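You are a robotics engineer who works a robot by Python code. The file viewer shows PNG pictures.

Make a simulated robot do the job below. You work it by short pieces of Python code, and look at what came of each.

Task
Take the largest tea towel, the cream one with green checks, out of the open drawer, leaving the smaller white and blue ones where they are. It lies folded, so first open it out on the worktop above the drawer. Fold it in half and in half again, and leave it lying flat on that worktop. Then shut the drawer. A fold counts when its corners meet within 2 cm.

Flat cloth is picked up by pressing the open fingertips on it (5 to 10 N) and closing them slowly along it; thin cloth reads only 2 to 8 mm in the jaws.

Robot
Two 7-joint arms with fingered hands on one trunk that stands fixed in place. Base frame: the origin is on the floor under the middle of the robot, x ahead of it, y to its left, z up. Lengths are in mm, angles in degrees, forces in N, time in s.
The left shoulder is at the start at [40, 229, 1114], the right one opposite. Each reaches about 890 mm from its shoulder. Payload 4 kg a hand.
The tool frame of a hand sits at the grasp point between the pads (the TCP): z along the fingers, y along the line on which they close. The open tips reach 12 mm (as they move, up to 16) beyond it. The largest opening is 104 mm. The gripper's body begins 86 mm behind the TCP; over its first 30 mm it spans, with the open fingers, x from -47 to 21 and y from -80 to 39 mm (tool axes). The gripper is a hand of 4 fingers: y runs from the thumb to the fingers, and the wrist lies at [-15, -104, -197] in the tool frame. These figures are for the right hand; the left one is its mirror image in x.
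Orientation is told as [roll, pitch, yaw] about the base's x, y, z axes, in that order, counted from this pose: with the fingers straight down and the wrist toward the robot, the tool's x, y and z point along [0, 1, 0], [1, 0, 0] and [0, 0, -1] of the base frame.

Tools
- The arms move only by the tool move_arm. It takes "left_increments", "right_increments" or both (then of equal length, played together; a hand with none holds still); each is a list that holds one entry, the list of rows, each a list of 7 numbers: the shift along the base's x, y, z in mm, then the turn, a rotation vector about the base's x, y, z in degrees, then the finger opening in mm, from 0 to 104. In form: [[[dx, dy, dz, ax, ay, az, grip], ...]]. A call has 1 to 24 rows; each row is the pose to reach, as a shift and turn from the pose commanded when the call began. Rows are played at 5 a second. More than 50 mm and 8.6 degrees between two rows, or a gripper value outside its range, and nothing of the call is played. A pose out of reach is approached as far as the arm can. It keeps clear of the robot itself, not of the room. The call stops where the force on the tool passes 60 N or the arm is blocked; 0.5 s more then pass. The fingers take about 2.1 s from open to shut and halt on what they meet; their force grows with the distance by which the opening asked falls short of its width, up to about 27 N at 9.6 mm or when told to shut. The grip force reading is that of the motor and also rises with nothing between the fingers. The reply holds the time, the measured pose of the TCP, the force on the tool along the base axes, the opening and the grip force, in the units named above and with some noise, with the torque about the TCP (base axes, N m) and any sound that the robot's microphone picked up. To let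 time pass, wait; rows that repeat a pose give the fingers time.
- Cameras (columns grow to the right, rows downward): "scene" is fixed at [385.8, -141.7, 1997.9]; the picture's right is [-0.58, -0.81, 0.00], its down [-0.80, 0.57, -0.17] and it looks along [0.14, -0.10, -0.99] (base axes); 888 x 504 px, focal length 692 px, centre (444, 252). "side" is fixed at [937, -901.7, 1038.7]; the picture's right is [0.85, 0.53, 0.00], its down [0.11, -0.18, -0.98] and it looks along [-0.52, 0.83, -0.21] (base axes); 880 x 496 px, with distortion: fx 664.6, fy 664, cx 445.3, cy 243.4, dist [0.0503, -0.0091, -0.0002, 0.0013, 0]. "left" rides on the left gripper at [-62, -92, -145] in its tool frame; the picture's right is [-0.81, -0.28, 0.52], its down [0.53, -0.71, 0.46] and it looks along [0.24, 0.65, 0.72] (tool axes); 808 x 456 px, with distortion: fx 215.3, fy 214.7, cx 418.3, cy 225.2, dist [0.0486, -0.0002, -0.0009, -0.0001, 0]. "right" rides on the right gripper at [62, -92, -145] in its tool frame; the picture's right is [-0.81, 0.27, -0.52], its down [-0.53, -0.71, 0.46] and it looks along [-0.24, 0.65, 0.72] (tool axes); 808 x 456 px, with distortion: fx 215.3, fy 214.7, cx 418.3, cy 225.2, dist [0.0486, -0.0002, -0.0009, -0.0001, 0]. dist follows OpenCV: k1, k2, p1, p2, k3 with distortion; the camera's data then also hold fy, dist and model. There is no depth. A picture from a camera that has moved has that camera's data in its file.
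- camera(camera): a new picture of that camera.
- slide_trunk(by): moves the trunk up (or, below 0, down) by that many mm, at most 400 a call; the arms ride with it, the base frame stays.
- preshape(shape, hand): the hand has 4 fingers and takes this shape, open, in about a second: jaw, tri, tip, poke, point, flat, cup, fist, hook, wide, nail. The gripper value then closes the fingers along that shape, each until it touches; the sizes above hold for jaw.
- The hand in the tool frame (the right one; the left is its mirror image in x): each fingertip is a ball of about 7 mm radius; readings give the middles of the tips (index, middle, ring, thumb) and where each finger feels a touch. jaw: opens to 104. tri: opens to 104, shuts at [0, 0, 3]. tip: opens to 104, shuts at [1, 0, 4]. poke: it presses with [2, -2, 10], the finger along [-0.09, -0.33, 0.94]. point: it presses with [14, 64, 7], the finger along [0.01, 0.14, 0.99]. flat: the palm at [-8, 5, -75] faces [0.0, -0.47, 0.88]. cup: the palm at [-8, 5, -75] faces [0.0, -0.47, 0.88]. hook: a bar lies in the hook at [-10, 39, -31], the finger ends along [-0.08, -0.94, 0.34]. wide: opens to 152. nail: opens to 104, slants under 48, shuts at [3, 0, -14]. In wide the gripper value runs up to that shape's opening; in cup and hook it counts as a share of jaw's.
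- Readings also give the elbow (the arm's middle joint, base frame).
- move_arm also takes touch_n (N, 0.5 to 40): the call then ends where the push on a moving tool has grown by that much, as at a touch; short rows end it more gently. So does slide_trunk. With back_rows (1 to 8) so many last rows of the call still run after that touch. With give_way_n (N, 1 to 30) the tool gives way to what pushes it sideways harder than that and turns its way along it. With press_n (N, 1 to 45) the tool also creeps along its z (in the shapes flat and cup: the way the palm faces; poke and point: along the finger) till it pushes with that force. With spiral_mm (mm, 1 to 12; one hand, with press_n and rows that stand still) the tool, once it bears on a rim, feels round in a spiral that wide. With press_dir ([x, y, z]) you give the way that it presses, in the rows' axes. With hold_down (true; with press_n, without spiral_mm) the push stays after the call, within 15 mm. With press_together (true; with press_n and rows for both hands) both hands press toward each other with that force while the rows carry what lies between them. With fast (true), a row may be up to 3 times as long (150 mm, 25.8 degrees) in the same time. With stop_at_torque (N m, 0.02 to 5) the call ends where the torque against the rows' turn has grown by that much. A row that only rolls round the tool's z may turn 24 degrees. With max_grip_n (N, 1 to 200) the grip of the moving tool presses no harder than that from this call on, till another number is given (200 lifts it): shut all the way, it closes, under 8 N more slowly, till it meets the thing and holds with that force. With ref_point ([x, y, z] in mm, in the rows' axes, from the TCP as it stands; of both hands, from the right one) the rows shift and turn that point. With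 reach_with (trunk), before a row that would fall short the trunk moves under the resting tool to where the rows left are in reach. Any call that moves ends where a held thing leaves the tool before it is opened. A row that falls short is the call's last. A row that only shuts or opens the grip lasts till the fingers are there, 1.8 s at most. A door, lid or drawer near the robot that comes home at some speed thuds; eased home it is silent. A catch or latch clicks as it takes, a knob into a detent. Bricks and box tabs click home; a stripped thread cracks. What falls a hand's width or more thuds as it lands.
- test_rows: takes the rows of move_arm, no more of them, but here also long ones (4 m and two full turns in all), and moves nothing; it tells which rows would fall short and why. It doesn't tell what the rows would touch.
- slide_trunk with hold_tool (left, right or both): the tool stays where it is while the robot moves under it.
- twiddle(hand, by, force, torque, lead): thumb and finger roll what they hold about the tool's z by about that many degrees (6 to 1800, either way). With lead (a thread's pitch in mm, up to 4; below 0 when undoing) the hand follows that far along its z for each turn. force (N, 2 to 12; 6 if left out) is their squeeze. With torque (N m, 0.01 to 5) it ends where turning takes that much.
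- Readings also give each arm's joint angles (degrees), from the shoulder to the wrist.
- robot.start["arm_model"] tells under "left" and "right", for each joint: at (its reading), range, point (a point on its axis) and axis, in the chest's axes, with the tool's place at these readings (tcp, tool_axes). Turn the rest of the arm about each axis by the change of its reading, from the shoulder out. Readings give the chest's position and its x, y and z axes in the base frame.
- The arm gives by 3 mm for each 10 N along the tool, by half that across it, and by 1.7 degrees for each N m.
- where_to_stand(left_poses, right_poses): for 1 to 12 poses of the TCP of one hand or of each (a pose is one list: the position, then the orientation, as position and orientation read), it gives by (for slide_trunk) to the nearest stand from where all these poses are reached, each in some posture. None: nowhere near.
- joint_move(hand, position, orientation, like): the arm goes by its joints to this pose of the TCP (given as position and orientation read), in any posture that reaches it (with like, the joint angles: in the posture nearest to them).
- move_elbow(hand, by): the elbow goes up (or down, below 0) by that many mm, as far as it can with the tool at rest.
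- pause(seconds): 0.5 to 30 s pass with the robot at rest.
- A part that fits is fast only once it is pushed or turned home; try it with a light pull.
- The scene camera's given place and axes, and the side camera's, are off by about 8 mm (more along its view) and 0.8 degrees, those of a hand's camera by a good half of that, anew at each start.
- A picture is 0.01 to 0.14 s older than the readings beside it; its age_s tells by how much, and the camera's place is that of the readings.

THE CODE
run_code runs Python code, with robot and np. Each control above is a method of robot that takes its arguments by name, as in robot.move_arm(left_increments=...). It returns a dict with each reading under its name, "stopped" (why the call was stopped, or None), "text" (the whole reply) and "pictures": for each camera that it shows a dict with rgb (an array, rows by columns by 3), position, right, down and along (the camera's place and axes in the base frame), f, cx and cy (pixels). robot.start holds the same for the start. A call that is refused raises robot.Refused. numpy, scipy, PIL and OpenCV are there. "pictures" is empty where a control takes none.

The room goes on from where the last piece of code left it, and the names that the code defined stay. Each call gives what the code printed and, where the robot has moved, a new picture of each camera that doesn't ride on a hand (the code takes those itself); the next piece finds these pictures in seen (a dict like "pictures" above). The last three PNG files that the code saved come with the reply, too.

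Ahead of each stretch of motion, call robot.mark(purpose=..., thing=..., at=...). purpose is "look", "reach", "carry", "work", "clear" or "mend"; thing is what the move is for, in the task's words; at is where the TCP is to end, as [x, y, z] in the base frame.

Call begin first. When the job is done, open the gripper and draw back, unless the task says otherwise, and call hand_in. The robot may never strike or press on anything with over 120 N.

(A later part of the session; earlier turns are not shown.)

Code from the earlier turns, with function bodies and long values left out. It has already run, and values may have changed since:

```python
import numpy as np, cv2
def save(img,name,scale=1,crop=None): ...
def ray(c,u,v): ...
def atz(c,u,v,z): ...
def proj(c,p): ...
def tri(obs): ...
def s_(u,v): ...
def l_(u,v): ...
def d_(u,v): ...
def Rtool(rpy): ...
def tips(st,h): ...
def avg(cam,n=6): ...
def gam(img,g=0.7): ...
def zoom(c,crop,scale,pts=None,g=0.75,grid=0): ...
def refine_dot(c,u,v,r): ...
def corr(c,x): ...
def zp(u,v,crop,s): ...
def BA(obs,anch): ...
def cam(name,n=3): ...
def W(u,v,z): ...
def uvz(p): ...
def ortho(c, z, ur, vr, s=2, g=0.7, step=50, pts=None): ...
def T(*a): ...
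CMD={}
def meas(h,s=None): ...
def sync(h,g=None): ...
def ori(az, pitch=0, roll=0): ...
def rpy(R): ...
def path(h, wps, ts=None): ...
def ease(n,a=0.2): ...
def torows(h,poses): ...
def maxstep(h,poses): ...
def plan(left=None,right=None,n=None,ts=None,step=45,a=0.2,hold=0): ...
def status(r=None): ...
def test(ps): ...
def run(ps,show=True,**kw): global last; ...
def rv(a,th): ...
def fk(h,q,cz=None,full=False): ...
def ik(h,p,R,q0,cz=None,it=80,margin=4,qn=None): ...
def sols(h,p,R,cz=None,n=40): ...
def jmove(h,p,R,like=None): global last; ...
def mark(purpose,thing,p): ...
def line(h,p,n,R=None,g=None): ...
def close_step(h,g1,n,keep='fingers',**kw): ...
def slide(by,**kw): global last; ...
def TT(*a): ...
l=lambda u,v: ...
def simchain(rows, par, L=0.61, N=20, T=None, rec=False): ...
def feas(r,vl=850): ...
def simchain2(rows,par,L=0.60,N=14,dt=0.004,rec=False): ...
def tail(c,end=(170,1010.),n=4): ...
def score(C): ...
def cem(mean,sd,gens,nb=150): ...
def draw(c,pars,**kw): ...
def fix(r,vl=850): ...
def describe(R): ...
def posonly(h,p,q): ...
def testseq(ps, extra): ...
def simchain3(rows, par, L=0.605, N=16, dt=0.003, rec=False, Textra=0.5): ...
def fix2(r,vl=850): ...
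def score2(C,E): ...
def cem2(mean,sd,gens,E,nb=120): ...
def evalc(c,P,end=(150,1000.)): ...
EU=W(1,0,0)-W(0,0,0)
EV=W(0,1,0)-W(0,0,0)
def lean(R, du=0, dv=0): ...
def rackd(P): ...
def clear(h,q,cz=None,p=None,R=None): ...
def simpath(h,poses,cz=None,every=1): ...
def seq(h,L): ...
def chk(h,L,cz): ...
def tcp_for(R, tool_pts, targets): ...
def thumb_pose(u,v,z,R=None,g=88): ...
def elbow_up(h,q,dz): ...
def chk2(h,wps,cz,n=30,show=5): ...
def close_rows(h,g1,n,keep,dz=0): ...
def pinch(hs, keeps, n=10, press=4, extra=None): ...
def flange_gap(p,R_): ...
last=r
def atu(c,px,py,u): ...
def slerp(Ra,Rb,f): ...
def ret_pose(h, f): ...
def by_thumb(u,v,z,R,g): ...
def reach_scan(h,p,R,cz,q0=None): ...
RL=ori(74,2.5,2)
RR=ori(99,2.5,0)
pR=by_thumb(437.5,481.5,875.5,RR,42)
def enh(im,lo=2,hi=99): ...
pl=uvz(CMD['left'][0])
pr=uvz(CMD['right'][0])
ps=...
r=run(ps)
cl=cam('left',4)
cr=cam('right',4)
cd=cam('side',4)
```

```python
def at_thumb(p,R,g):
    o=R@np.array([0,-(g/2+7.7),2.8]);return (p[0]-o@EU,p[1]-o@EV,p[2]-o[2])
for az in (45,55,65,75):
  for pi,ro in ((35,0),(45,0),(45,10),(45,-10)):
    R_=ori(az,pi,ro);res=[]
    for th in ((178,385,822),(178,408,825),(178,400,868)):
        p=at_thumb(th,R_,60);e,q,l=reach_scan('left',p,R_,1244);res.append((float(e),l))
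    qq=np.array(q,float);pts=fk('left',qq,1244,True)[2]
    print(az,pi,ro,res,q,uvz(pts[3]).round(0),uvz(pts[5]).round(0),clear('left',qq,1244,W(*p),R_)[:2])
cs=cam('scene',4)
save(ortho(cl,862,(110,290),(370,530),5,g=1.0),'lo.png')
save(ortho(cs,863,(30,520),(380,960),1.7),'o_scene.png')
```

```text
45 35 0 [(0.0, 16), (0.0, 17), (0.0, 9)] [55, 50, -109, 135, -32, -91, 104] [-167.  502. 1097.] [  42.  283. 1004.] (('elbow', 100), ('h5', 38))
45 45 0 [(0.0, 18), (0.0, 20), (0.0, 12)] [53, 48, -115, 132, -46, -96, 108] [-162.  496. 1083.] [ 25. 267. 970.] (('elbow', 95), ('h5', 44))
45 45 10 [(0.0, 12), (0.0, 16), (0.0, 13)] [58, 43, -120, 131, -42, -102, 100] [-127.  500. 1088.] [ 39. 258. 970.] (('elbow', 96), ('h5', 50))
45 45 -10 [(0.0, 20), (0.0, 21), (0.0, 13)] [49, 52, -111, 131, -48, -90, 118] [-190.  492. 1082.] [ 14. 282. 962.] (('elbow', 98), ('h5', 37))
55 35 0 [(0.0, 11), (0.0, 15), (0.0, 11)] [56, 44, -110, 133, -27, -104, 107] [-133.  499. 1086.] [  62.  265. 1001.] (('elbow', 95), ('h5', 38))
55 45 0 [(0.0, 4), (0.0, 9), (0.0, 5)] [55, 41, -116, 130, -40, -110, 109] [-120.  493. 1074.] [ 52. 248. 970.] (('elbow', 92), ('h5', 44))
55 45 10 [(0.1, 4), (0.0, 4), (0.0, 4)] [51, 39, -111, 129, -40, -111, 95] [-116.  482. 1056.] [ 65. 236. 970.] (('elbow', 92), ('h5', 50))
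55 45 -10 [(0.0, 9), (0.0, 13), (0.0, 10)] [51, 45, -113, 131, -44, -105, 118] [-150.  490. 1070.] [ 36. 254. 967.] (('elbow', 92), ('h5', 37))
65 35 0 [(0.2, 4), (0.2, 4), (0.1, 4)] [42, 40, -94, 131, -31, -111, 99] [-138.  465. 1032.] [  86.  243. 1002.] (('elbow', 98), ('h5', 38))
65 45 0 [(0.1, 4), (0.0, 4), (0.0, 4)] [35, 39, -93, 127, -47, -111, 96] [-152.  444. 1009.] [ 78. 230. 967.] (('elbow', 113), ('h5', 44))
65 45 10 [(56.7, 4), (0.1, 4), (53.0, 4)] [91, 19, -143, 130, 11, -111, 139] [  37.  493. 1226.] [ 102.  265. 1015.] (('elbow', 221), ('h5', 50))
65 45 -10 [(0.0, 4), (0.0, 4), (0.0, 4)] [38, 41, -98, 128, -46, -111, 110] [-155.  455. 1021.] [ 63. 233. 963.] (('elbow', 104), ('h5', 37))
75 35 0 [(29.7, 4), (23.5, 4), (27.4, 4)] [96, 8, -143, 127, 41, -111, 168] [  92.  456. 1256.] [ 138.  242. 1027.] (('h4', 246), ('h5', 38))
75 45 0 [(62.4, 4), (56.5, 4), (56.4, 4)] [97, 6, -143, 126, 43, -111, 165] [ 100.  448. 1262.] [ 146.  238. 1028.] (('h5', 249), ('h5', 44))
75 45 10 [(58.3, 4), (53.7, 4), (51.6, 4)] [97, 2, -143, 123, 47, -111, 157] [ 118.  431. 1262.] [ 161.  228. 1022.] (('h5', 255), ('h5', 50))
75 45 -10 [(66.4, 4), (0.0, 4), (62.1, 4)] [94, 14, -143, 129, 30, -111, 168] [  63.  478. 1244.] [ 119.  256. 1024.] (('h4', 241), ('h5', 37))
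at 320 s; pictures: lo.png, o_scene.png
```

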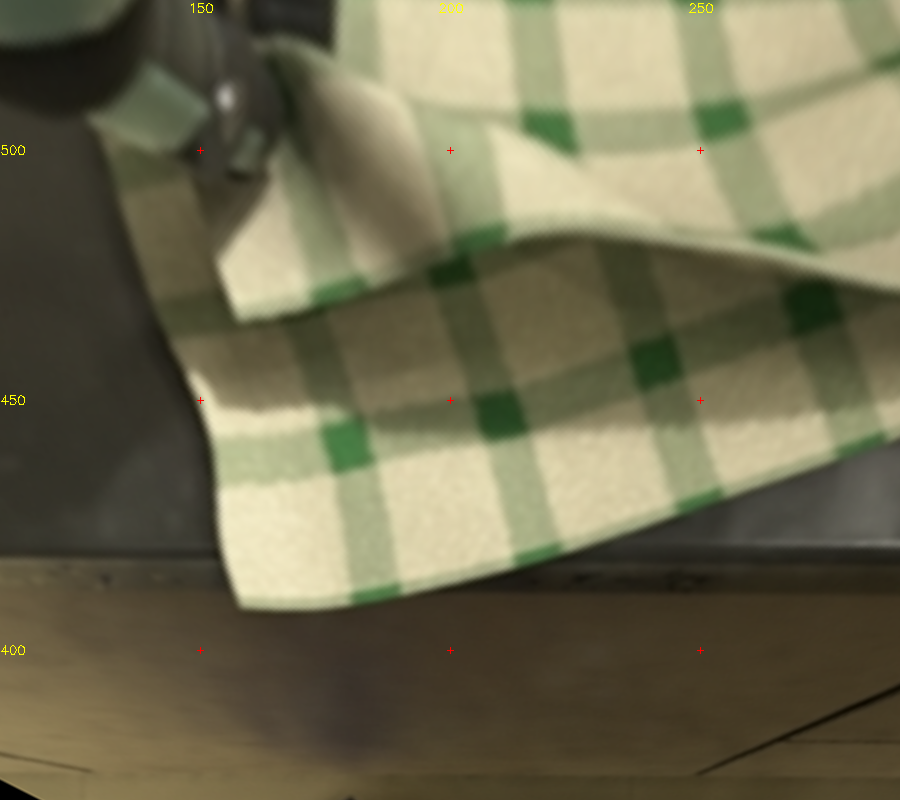

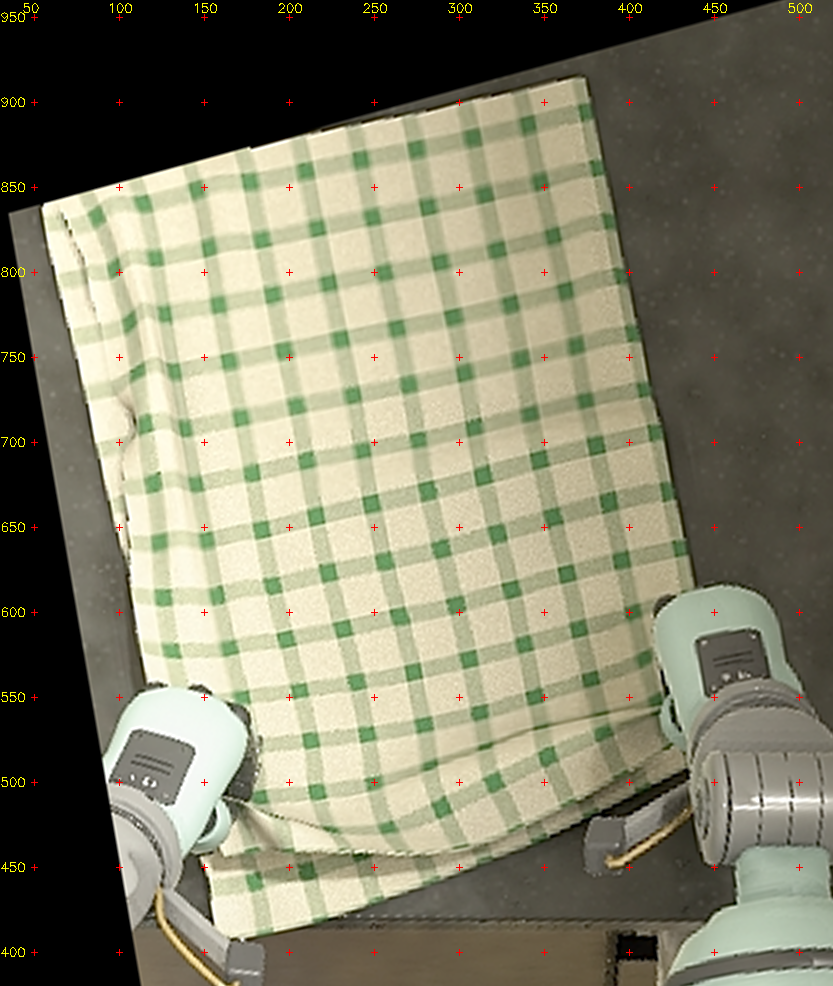

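```python
mark('mend','corner of the cream towel: only one layer was caught',(178,445,874))
RL2=ori(72,1.8,1)
ps=plan(left=[((175.5,455,911),RL,0),((178,446,891),RL2,0),((178,445,875.5),RL2,0)],right=[((435.5,507,912),RR,0),((437.5,499,900),RR,0),((437.5,498,895),RR,0)],n=7)
r=run(ps);print(r['stopped'])
print([uvz(t).round(1) for t in tips(last,'left')])
cl=cam('left',4);cd=cam('side',4);cs=cam('scene',3)
save(zoom(cl,(330,150,620,400),3.5,g=0.9),'lz.png')
save(enh(zoom(cd,(470,140,740,240),5.5,g=0.7)),'s_zoom.png')
save(ortho(cs,863,(30,520),(360,940),1.7),'o_scene.png')
```

```text
t 322.1 chest z 1243.5
left uvz [177.8 447.3 873.1] rpy [1.0, -1.8, 27.2] F [-0.8 -0.1  3.4] w 4.8 gf 12.0 elbow [-139.4  508.8 1110.7] q [58.4, 46.9, -89.7, 129.0, 21.9, -100.2, 108.1]
right uvz [437.7 498.2 892.9] rpy [0.0, -2.4, 53.9] F [0.  0.6 0.4] w 7.9 gf 11.7 elbow [ 450.2   63.9 1135.8] q [70.9, 12.1, -82.1, 61.4, 75.6, -44.5, -7.0]
None
[array([187.3, 454.3, 869.7]), array([170.2, 460.5, 869.7]), array([152.6, 460.7, 872.6]), array([177.7, 441.8, 872.1])]
at 322 s; pictures: scene, side, lz.png, s_zoom.png, o_scene.png
```

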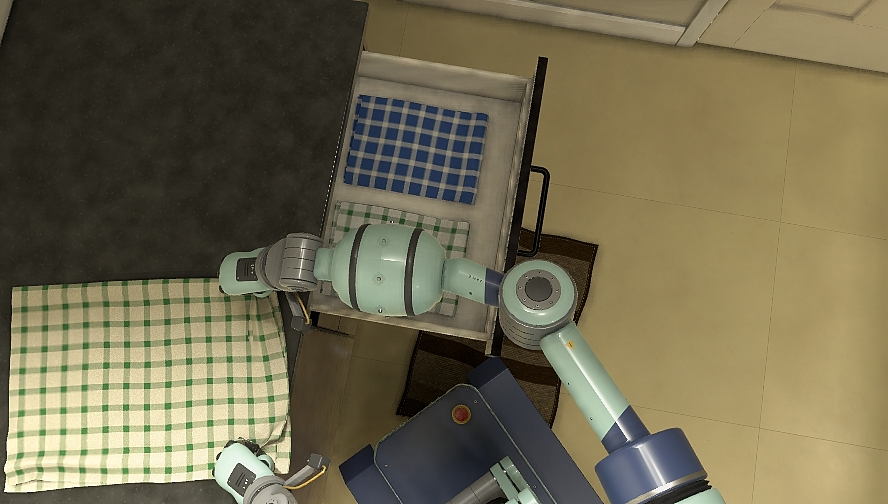

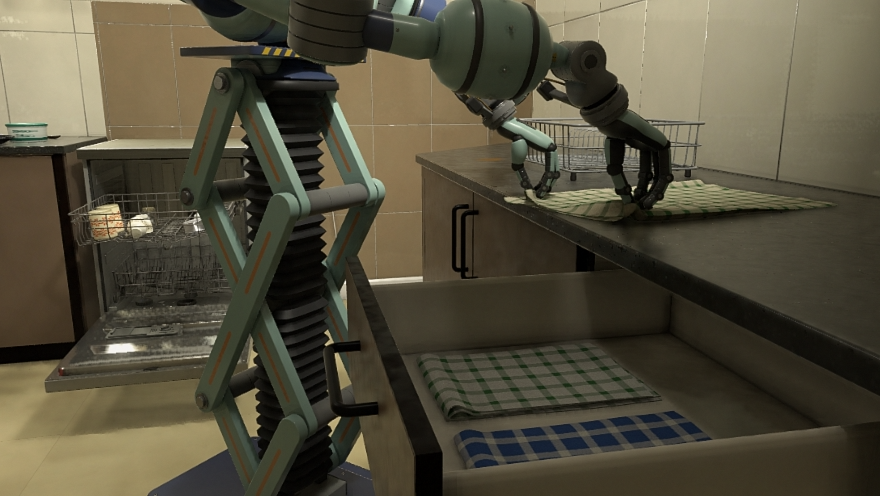

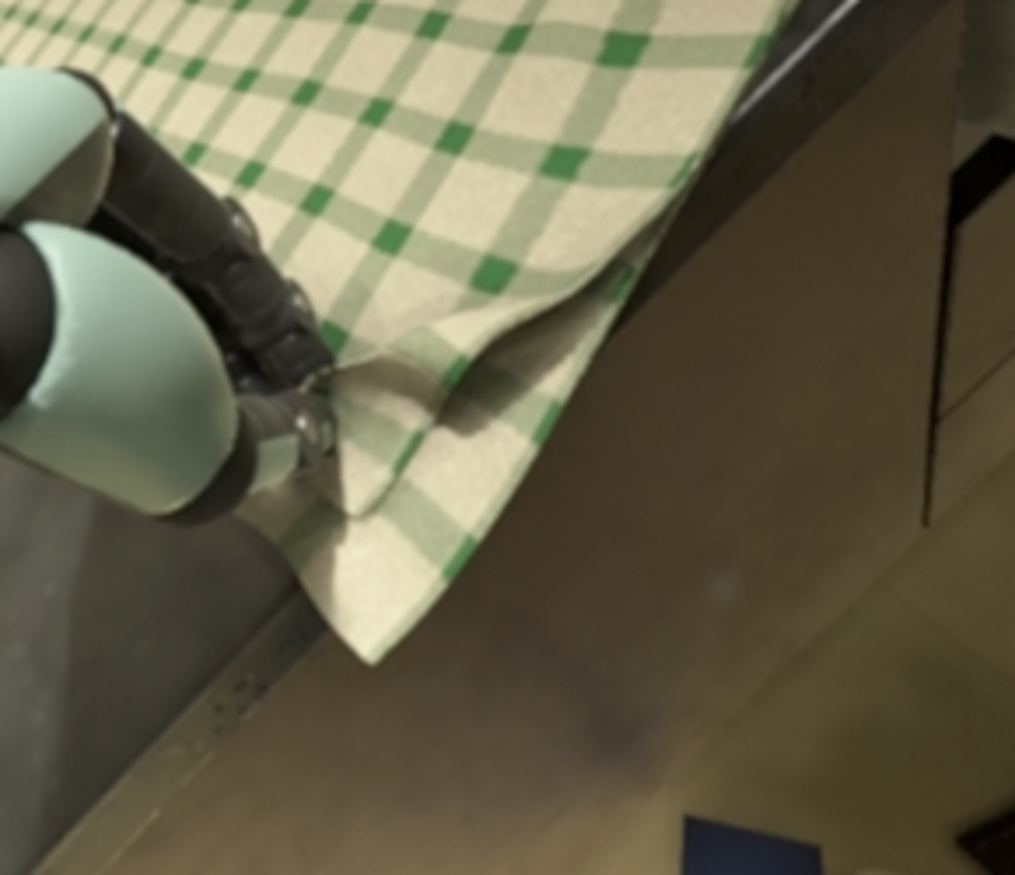

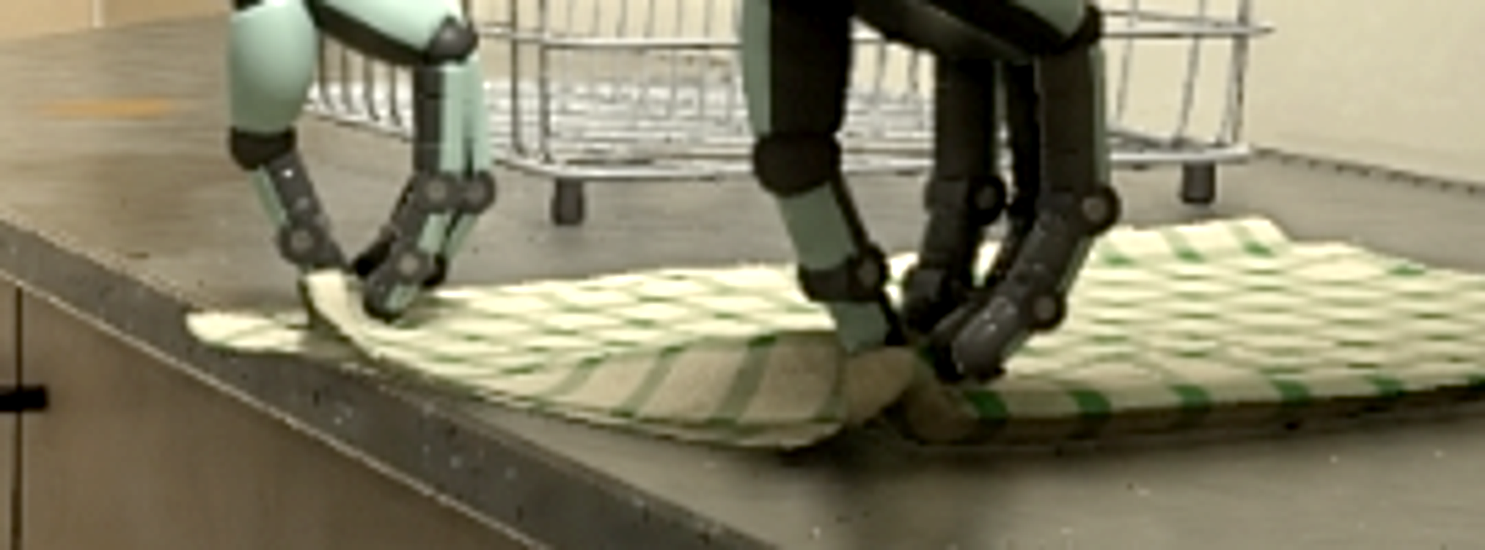

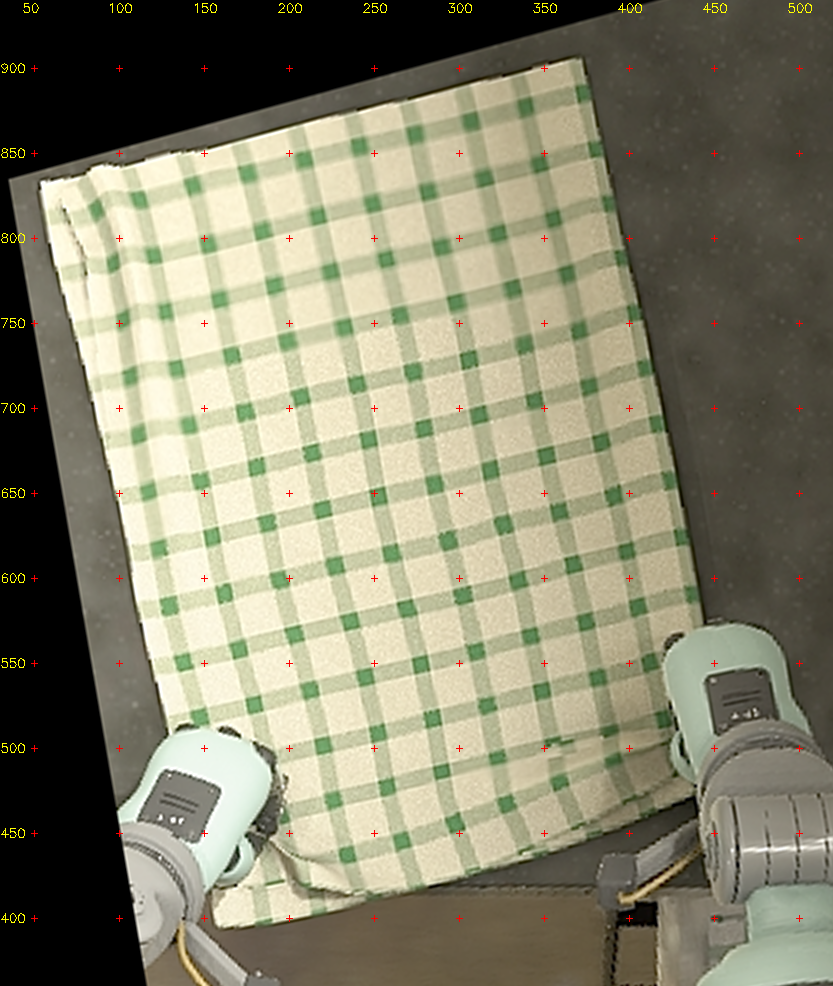

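```python
sync('left',0);pl=uvz(CMD['left'][0]);pr=uvz(CMD['right'][0])
RL3=ori(72,1.2,1);yh=np.array([np.cos(np.radians(72)),np.sin(np.radians(72))])
L=[((pl[0]+3*s,pl[1]-13*s,873.0),RL2,0) for s in (0.25,0.7,1)]
Rr=[((pr[0]+3*s,pr[1]-13*s,pr[2]),RR,0) for s in (0.25,0.7,1)]
for g in (8,14,20,26,32,38,44):
    L.append(((pl[0]+3-yh[0]*(g-2)/2,pl[1]-13-yh[1]*(g-2)/2,873.0),slerp(RL2,RL3,g/44),g));Rr.append(Rr[-1])
r=run({'left':seq('left',L),'right':seq('right',Rr)});print(r['stopped'])
print([uvz(t).round(1) for t in tips(last,'left')])
cl=cam('left',4);cd=cam('side',4);cs=cam('scene',3)
save(zoom(cl,(330,150,620,400),3.5,g=0.9),'lz.png')
save(enh(zoom(cd,(470,160,620,230),9,g=0.7)),'s_zoom.png')
save(ortho(cl,862,(110,290),(350,510),5,g=1.0),'lo.png')
```

```text
t 324.7 chest z 1243.5
left uvz [175.4 412.5 872. ] rpy [0.8, -1.4, 27.3] F [ 0.1 -1.3  2.7] w 46.4 gf 0.2 elbow [-120.6  505.9 1096.5] q [57.5, 43.7, -91.3, 131.8, 21.2, -105.1, 111.8]
right uvz [440.3 486.3 893. ] rpy [0.0, -2.4, 53.9] F [ 0.4  0.8 -0.9] w 7.9 gf 12.2 elbow [ 461.6   52.8 1135.5] q [70.5, 14.6, -82.2, 65.1, 74.5, -44.8, -5.3]
None
[array([192.7, 443.5, 869.4]), array([175.7, 447.2, 870. ]), array([158. , 448.2, 873. ]), array([166.4, 384.5, 869.2])]
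at 325 s; pictures: scene, side, lz.png, s_zoom.png, lo.png
```

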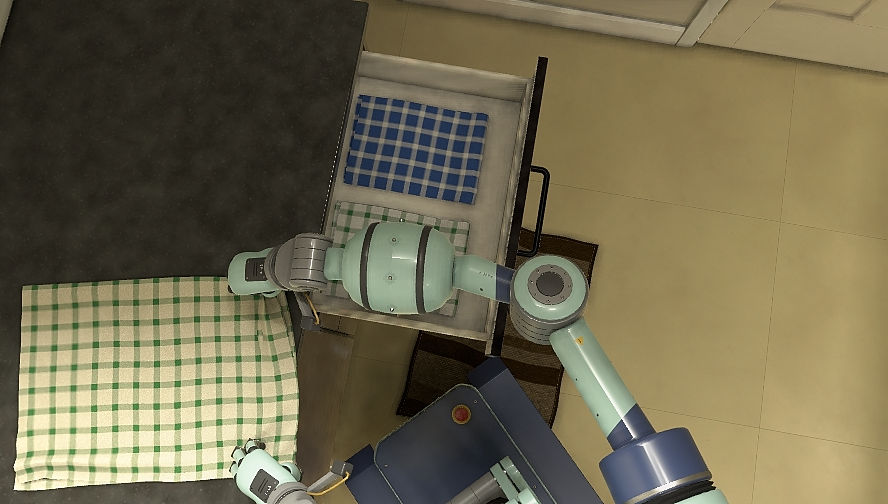

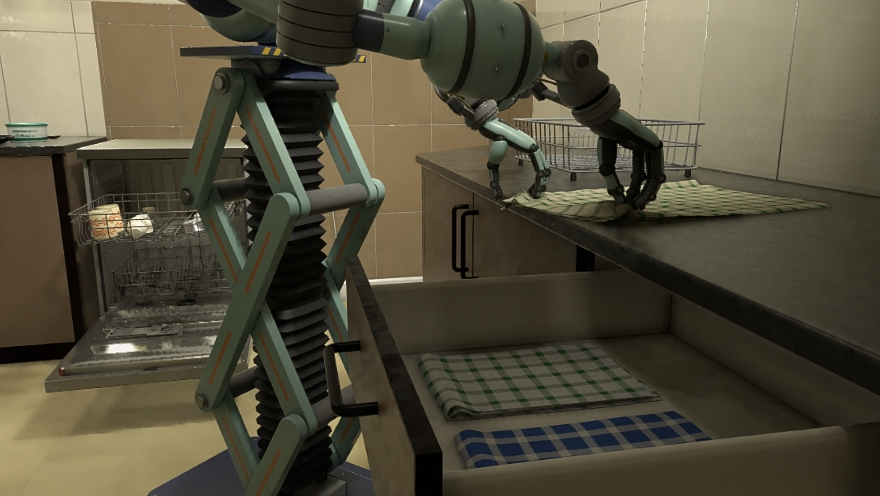

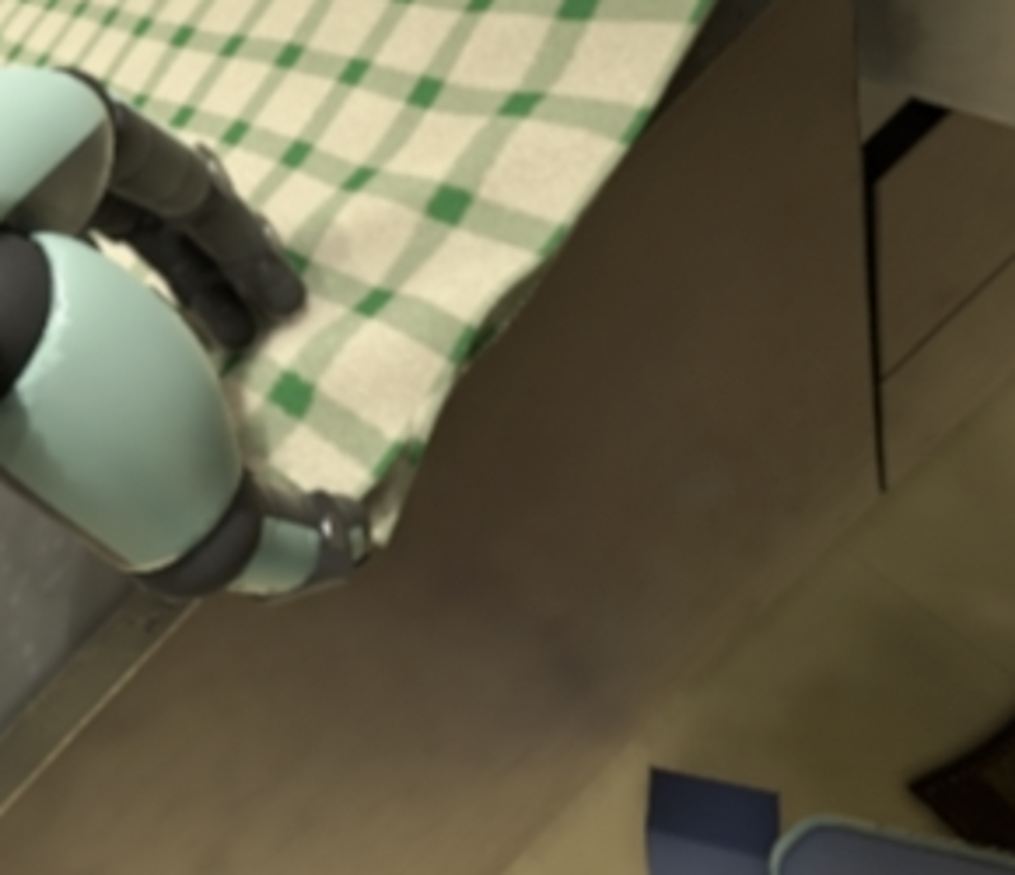

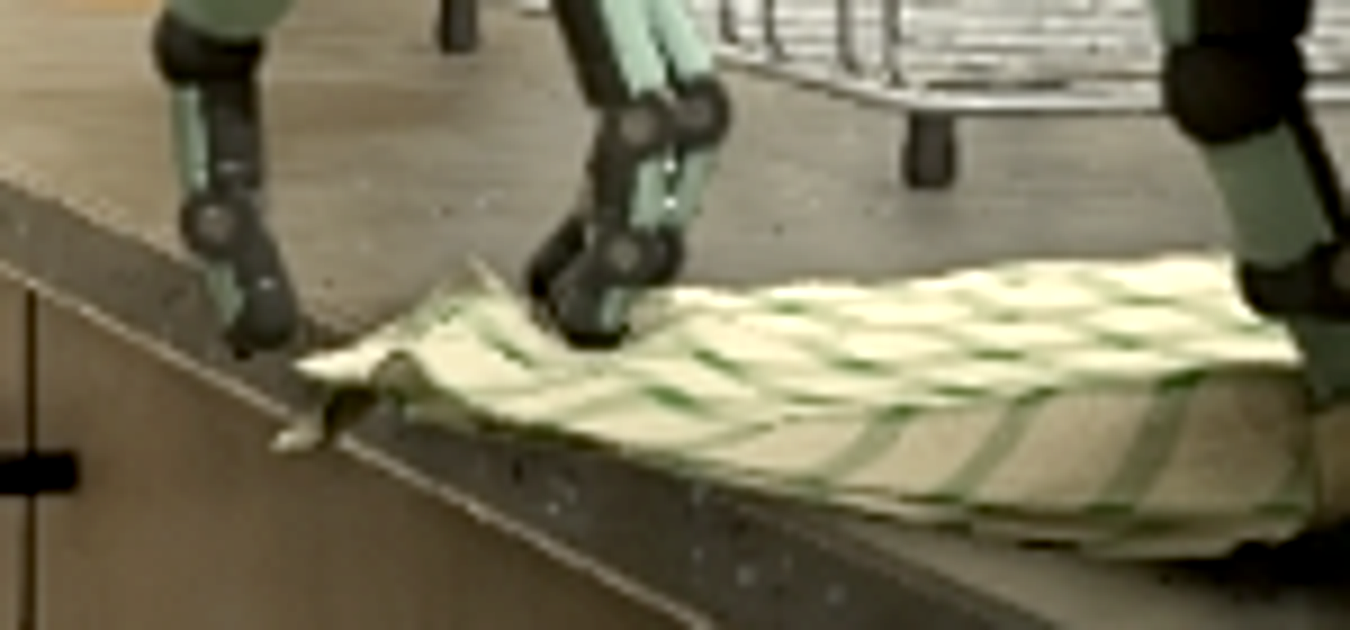

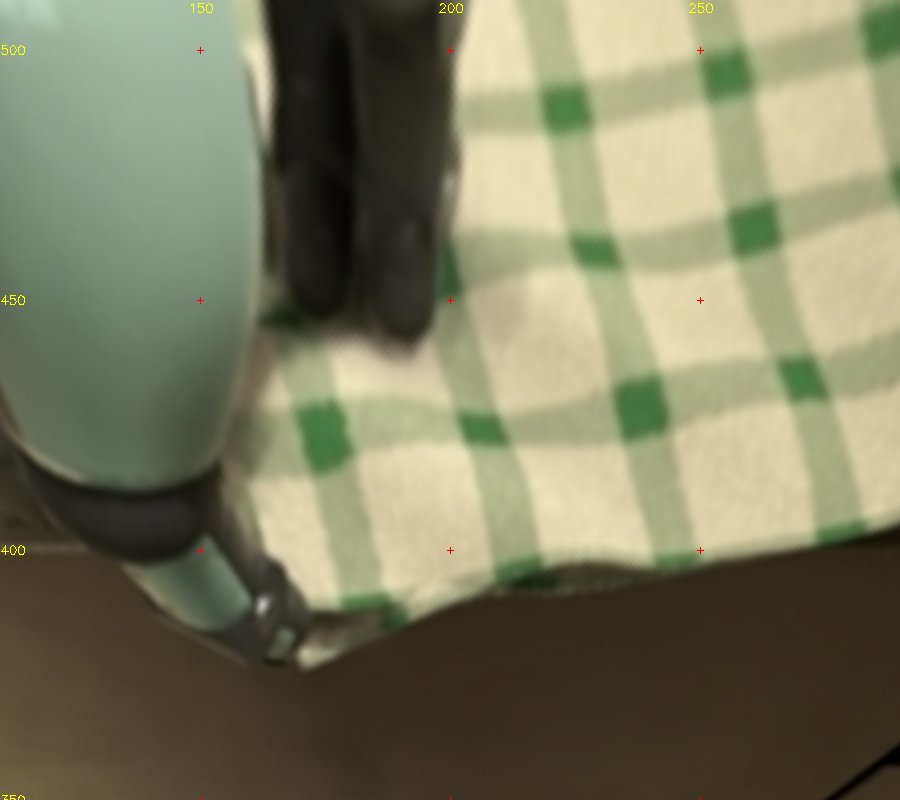

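```python
print('lower corner',TT((cl,*zp(386,547,(330,150),3.5)),(cd,*zp(275,443,(470,160),9))))
for nm,px in (('top corner',(298,365)),('side tip',(472,262)),('lower edge a',(325,440)),('arch',(398,355))):
    print(nm,[uvz(atu(cd,*zp(*px,(470,160),9),u)).round(0) for u in (160,180,220)])
save(ortho(cs,862,(110,290),(350,510),5,g=1.0),'so.png')
# worktop edge from the left camera and side camera
print('edge',[uvz(atz(cd,*zp(x,y,(470,160),9),860)).round(1) for x,y in ((0,180),(190,268),(700,505),(980,625))])
print('under edge',[(uvz(atz(cd,*zp(x,y,(470,160),9),z)).round(1)) for x,y in ((0,265),(690,625)) for z in (835,830)])
save(zoom(cr,(0,100,420,400),3,g=0.8),'rz.png') if False else None
cr=cam('right',4);save(zoom(cr,(0,60,480,420),2.6,g=0.8),'rz.png')
```

```text
lower corner (array([165.5, 386.7, 841.1]), [0.5, 0.5])
top corner [array([-164.,  392.,  856.]), array([-145.,  401.,  860.]), array([-107.,  420.,  866.])]
side tip [array([-189.,  417.,  876.]), array([-169.,  426.,  879.]), array([-131.,  444.,  885.])]
lower edge a [array([-168.,  396.,  841.]), array([-149.,  406.,  845.]), array([-111.,  424.,  852.])]
arch [array([-179.,  407.,  858.]), array([-160.,  416.,  861.]), array([-122.,  435.,  867.])]
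edge [array([-113.8,  405.4,  860. ]), array([ 46.1, 405.4, 860. ]), array([348.3, 404.9, 860. ]), array([456.7, 407.9, 860. ])]
under edge [array([-141.3,  413.2,  835. ]), array([-176.1,  422.7,  830. ]), array([329.9, 411.3, 835. ]), array([306.4, 420.8, 830. ])]
at 325 s; pictures: so.png, rz.png
```

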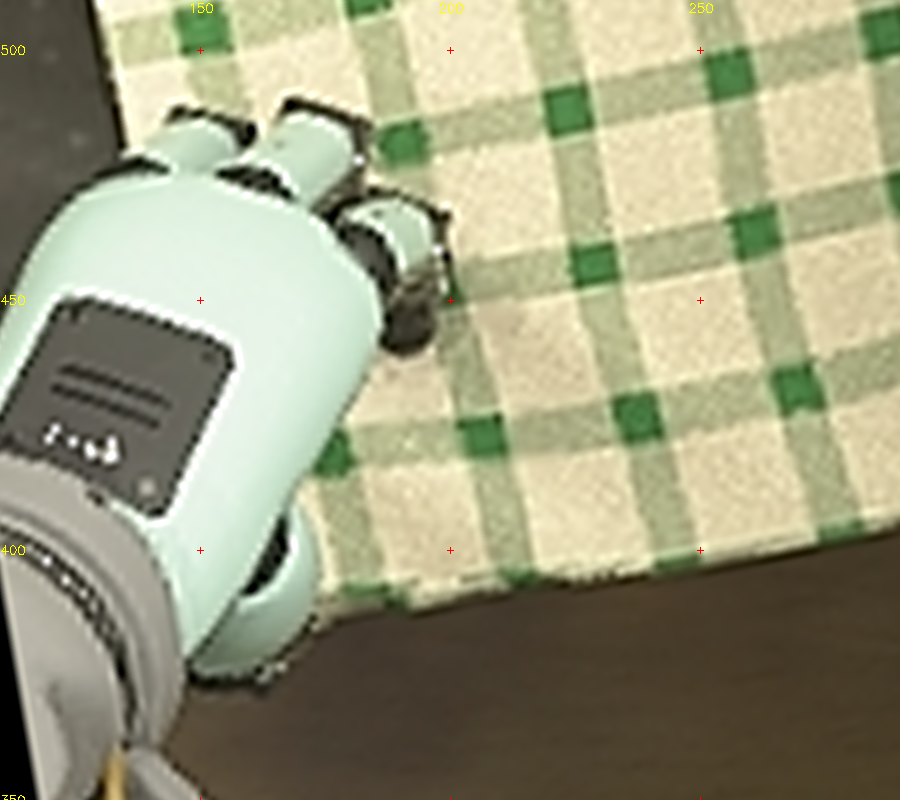

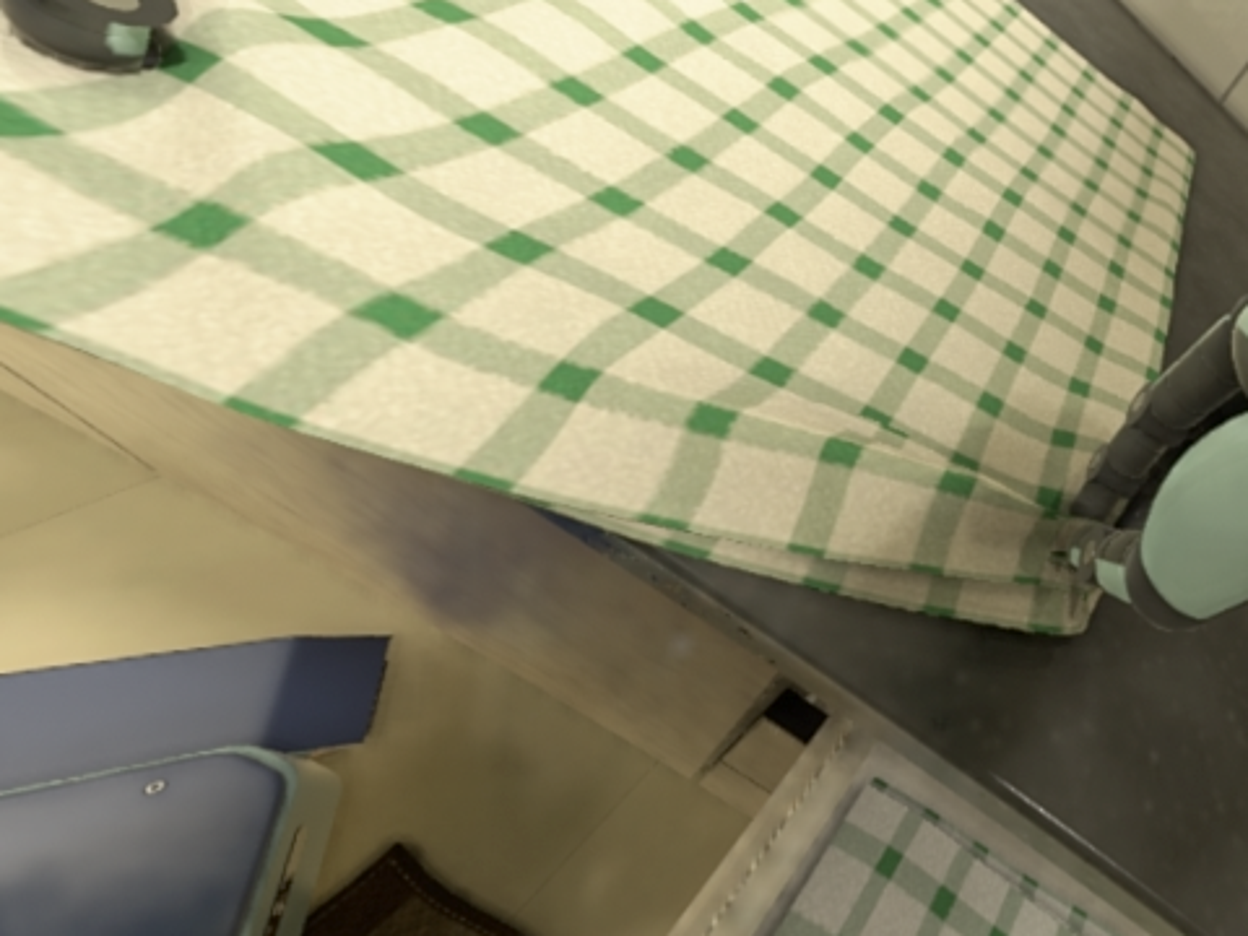

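```python
RE=ori(53,43,0)
def tipsat(p,R,g):
    P=W(*p) if len(p)==3 and not isinstance(p,np.ndarray) else p
    return [uvz(P+R@np.array(t)).round(0) for t in ((-6,g/2+7.3,3.6),(11,g/2+7.3,4),(28,g/2+7.5,0.3),(0,-(g/2+7.7),2.6))]
R1=ori(69,6,1);R2=ori(60,26,0)
wl=[(at_thumb((163,378,884),R1,52),R1,52),(at_thumb((150,360,856),R2,72),R2,72),(at_thumb((153,367,817),RE,84),RE,84)]
ps=plan(left=wl,n=11)
for p,R_,g in ps['left']: print(round(g),*tipsat(p,R_,g))
chk2('left',wl,1244,n=11,show=2);test(ps)
```

```text
47 [190. 440. 879.] [174. 445. 879.] [158. 451. 883.] [164. 383. 877.]
52 [193. 438. 890.] [177. 444. 890.] [161. 450. 894.] [163. 378. 884.]
57 [194. 435. 892.] [178. 442. 892.] [162. 448. 896.] [160. 372. 880.]
61 [194. 431. 893.] [178. 438. 893.] [163. 445. 896.] [157. 367. 874.]
66 [194. 428. 893.] [178. 435. 893.] [163. 442. 897.] [154. 362. 868.]
70 [194. 425. 893.] [179. 434. 893.] [164. 441. 896.] [151. 360. 860.]
74 [195. 425. 893.] [181. 434. 893.] [165. 441. 896.] [150. 360. 852.]
77 [197. 424. 891.] [183. 433. 891.] [167. 441. 894.] [150. 362. 842.]
80 [199. 423. 888.] [185. 433. 888.] [170. 441. 891.] [151. 364. 831.]
83 [201. 422. 886.] [187. 432. 885.] [172. 440. 888.] [152. 366. 822.]
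84 [202. 422. 884.] [188. 432. 884.] [173. 440. 886.] [153. 367. 817.]
0 [175. 412. 881.] 0.1 [  58.   44.  -92.  133.   21. -106.  111.] lim 9 ('elbow', 101) [-122.  507. 1103.]
2 [174. 404. 889.] 0.0 [  59.   43.  -97.  137.   10. -109.  111.] lim 6 ('elbow', 100) [-117.  505. 1099.]
4 [170. 396. 883.] 0.3 [  53.   42. -101.  138.   -8. -111.  108.] lim 4 ('elbow', 93) [-127.  493. 1075.]
6 [169. 393. 875.] 0.0 [  51.   42. -108.  136.  -23. -111.  108.] lim 4 ('elbow', 91) [-132.  486. 1063.]
8 [171. 393. 862.] 0.0 [  49.   41. -115.  131.  -37. -109.  110.] lim 6 ('elbow', 92) [-134.  480. 1054.]
10 [174. 394. 853.] 0.0 [  49.   40. -118.  126.  -44. -109.  112.] lim 6 ('elbow', 93) [-133.  476. 1048.]
11 rows: every row is in reach
left fingertips at the last pose, as now bent (base frame): [[428.0, 155.0, 871.0], [425.0, 171.0, 871.0], [417.0, 187.0, 871.0], [380.0, 154.0, 828.0]]
at 325 s; pictures: scene, side
```

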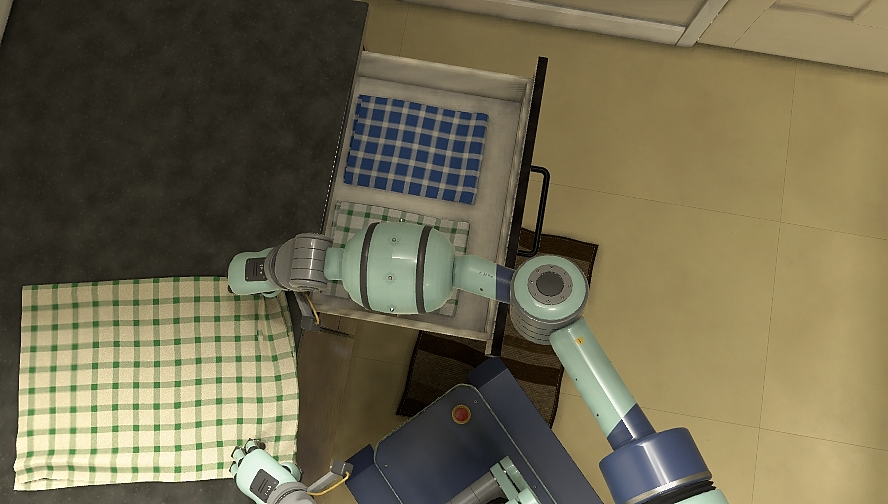

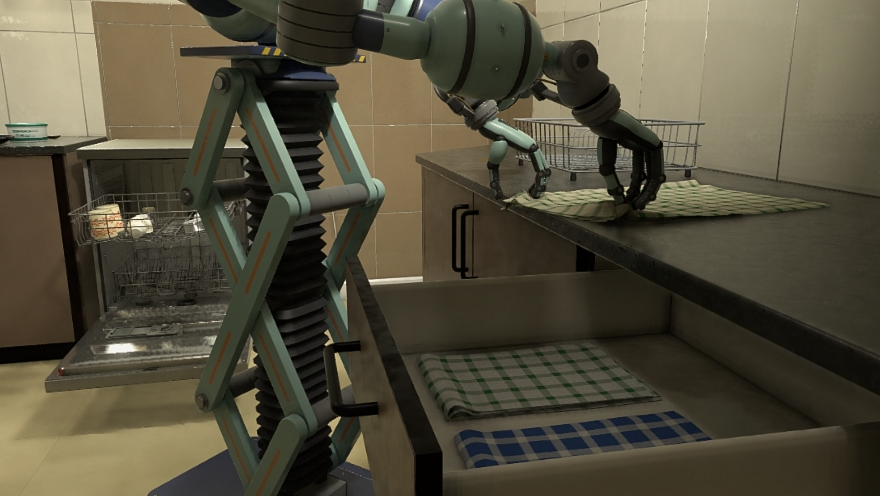

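```python
RE=ori(49,43,-2);R1=ori(67,5,0);R2=ori(55,26,-2)
wl=[(at_thumb((163,379,884),R1,52),R1,52),(at_thumb((148,362,856),R2,72),R2,72),(at_thumb((151,369,818),RE,84),RE,84)]
ps=plan(left=wl,n=11);test(ps)
mark('reach','both layers of the front corner of the cream towel',at_thumb((181,406,818),RE,84))
r=run(ps);print(r['stopped'],[l for l in r['text'].split('\n') if 'reach' in l])
print([uvz(t).round(1) for t in tips(last,'left')])
cl=cam('left',4);cd=cam('side',4);cs=cam('scene',3)
save(zoom(cl,(300,120,620,420),3.2,g=0.8),'lz.png')
save(enh(zoom(cd,(440,140,600,250),8,g=0.6)),'s_zoom.png')
save(ortho(cs,862,(110,290),(350,510),5,g=1.0),'so.png')
```

```text
11 rows: every row is in reach
left fingertips at the last pose, as now bent (base frame): [[428.0, 155.0, 872.0], [426.0, 172.0, 871.0], [419.0, 188.0, 871.0], [380.0, 156.0, 829.0]]
t 327.8 chest z 1244.1
left uvz [172.1 393.7 850.7] rpy [-2.4, -42.6, 5.9] F [ 0.1 -0.1 -0.4] w 86.1 gf 0.1 elbow [-158.4  473.8 1049.6] q [45.5, 44.3, -115.6, 126.9, -49.1, -101.5, 111.9]
right uvz [440.2 486.6 892.6] rpy [0.0, -2.4, 53.9] F [ 0.8  0.1 -0.2] w 7.9 gf 11.7 elbow [ 461.6   52.8 1135.5] q [70.4, 14.6, -82.2, 65.0, 74.6, -44.7, -5.4]
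None []
[array([200.9, 419.2, 880.3]), array([188.6, 430.2, 880.2]), array([174. , 439.1, 883. ]), array([149.4, 366.6, 814.1])]
at 328 s; pictures: scene, side, lz.png, s_zoom.png, so.png
```

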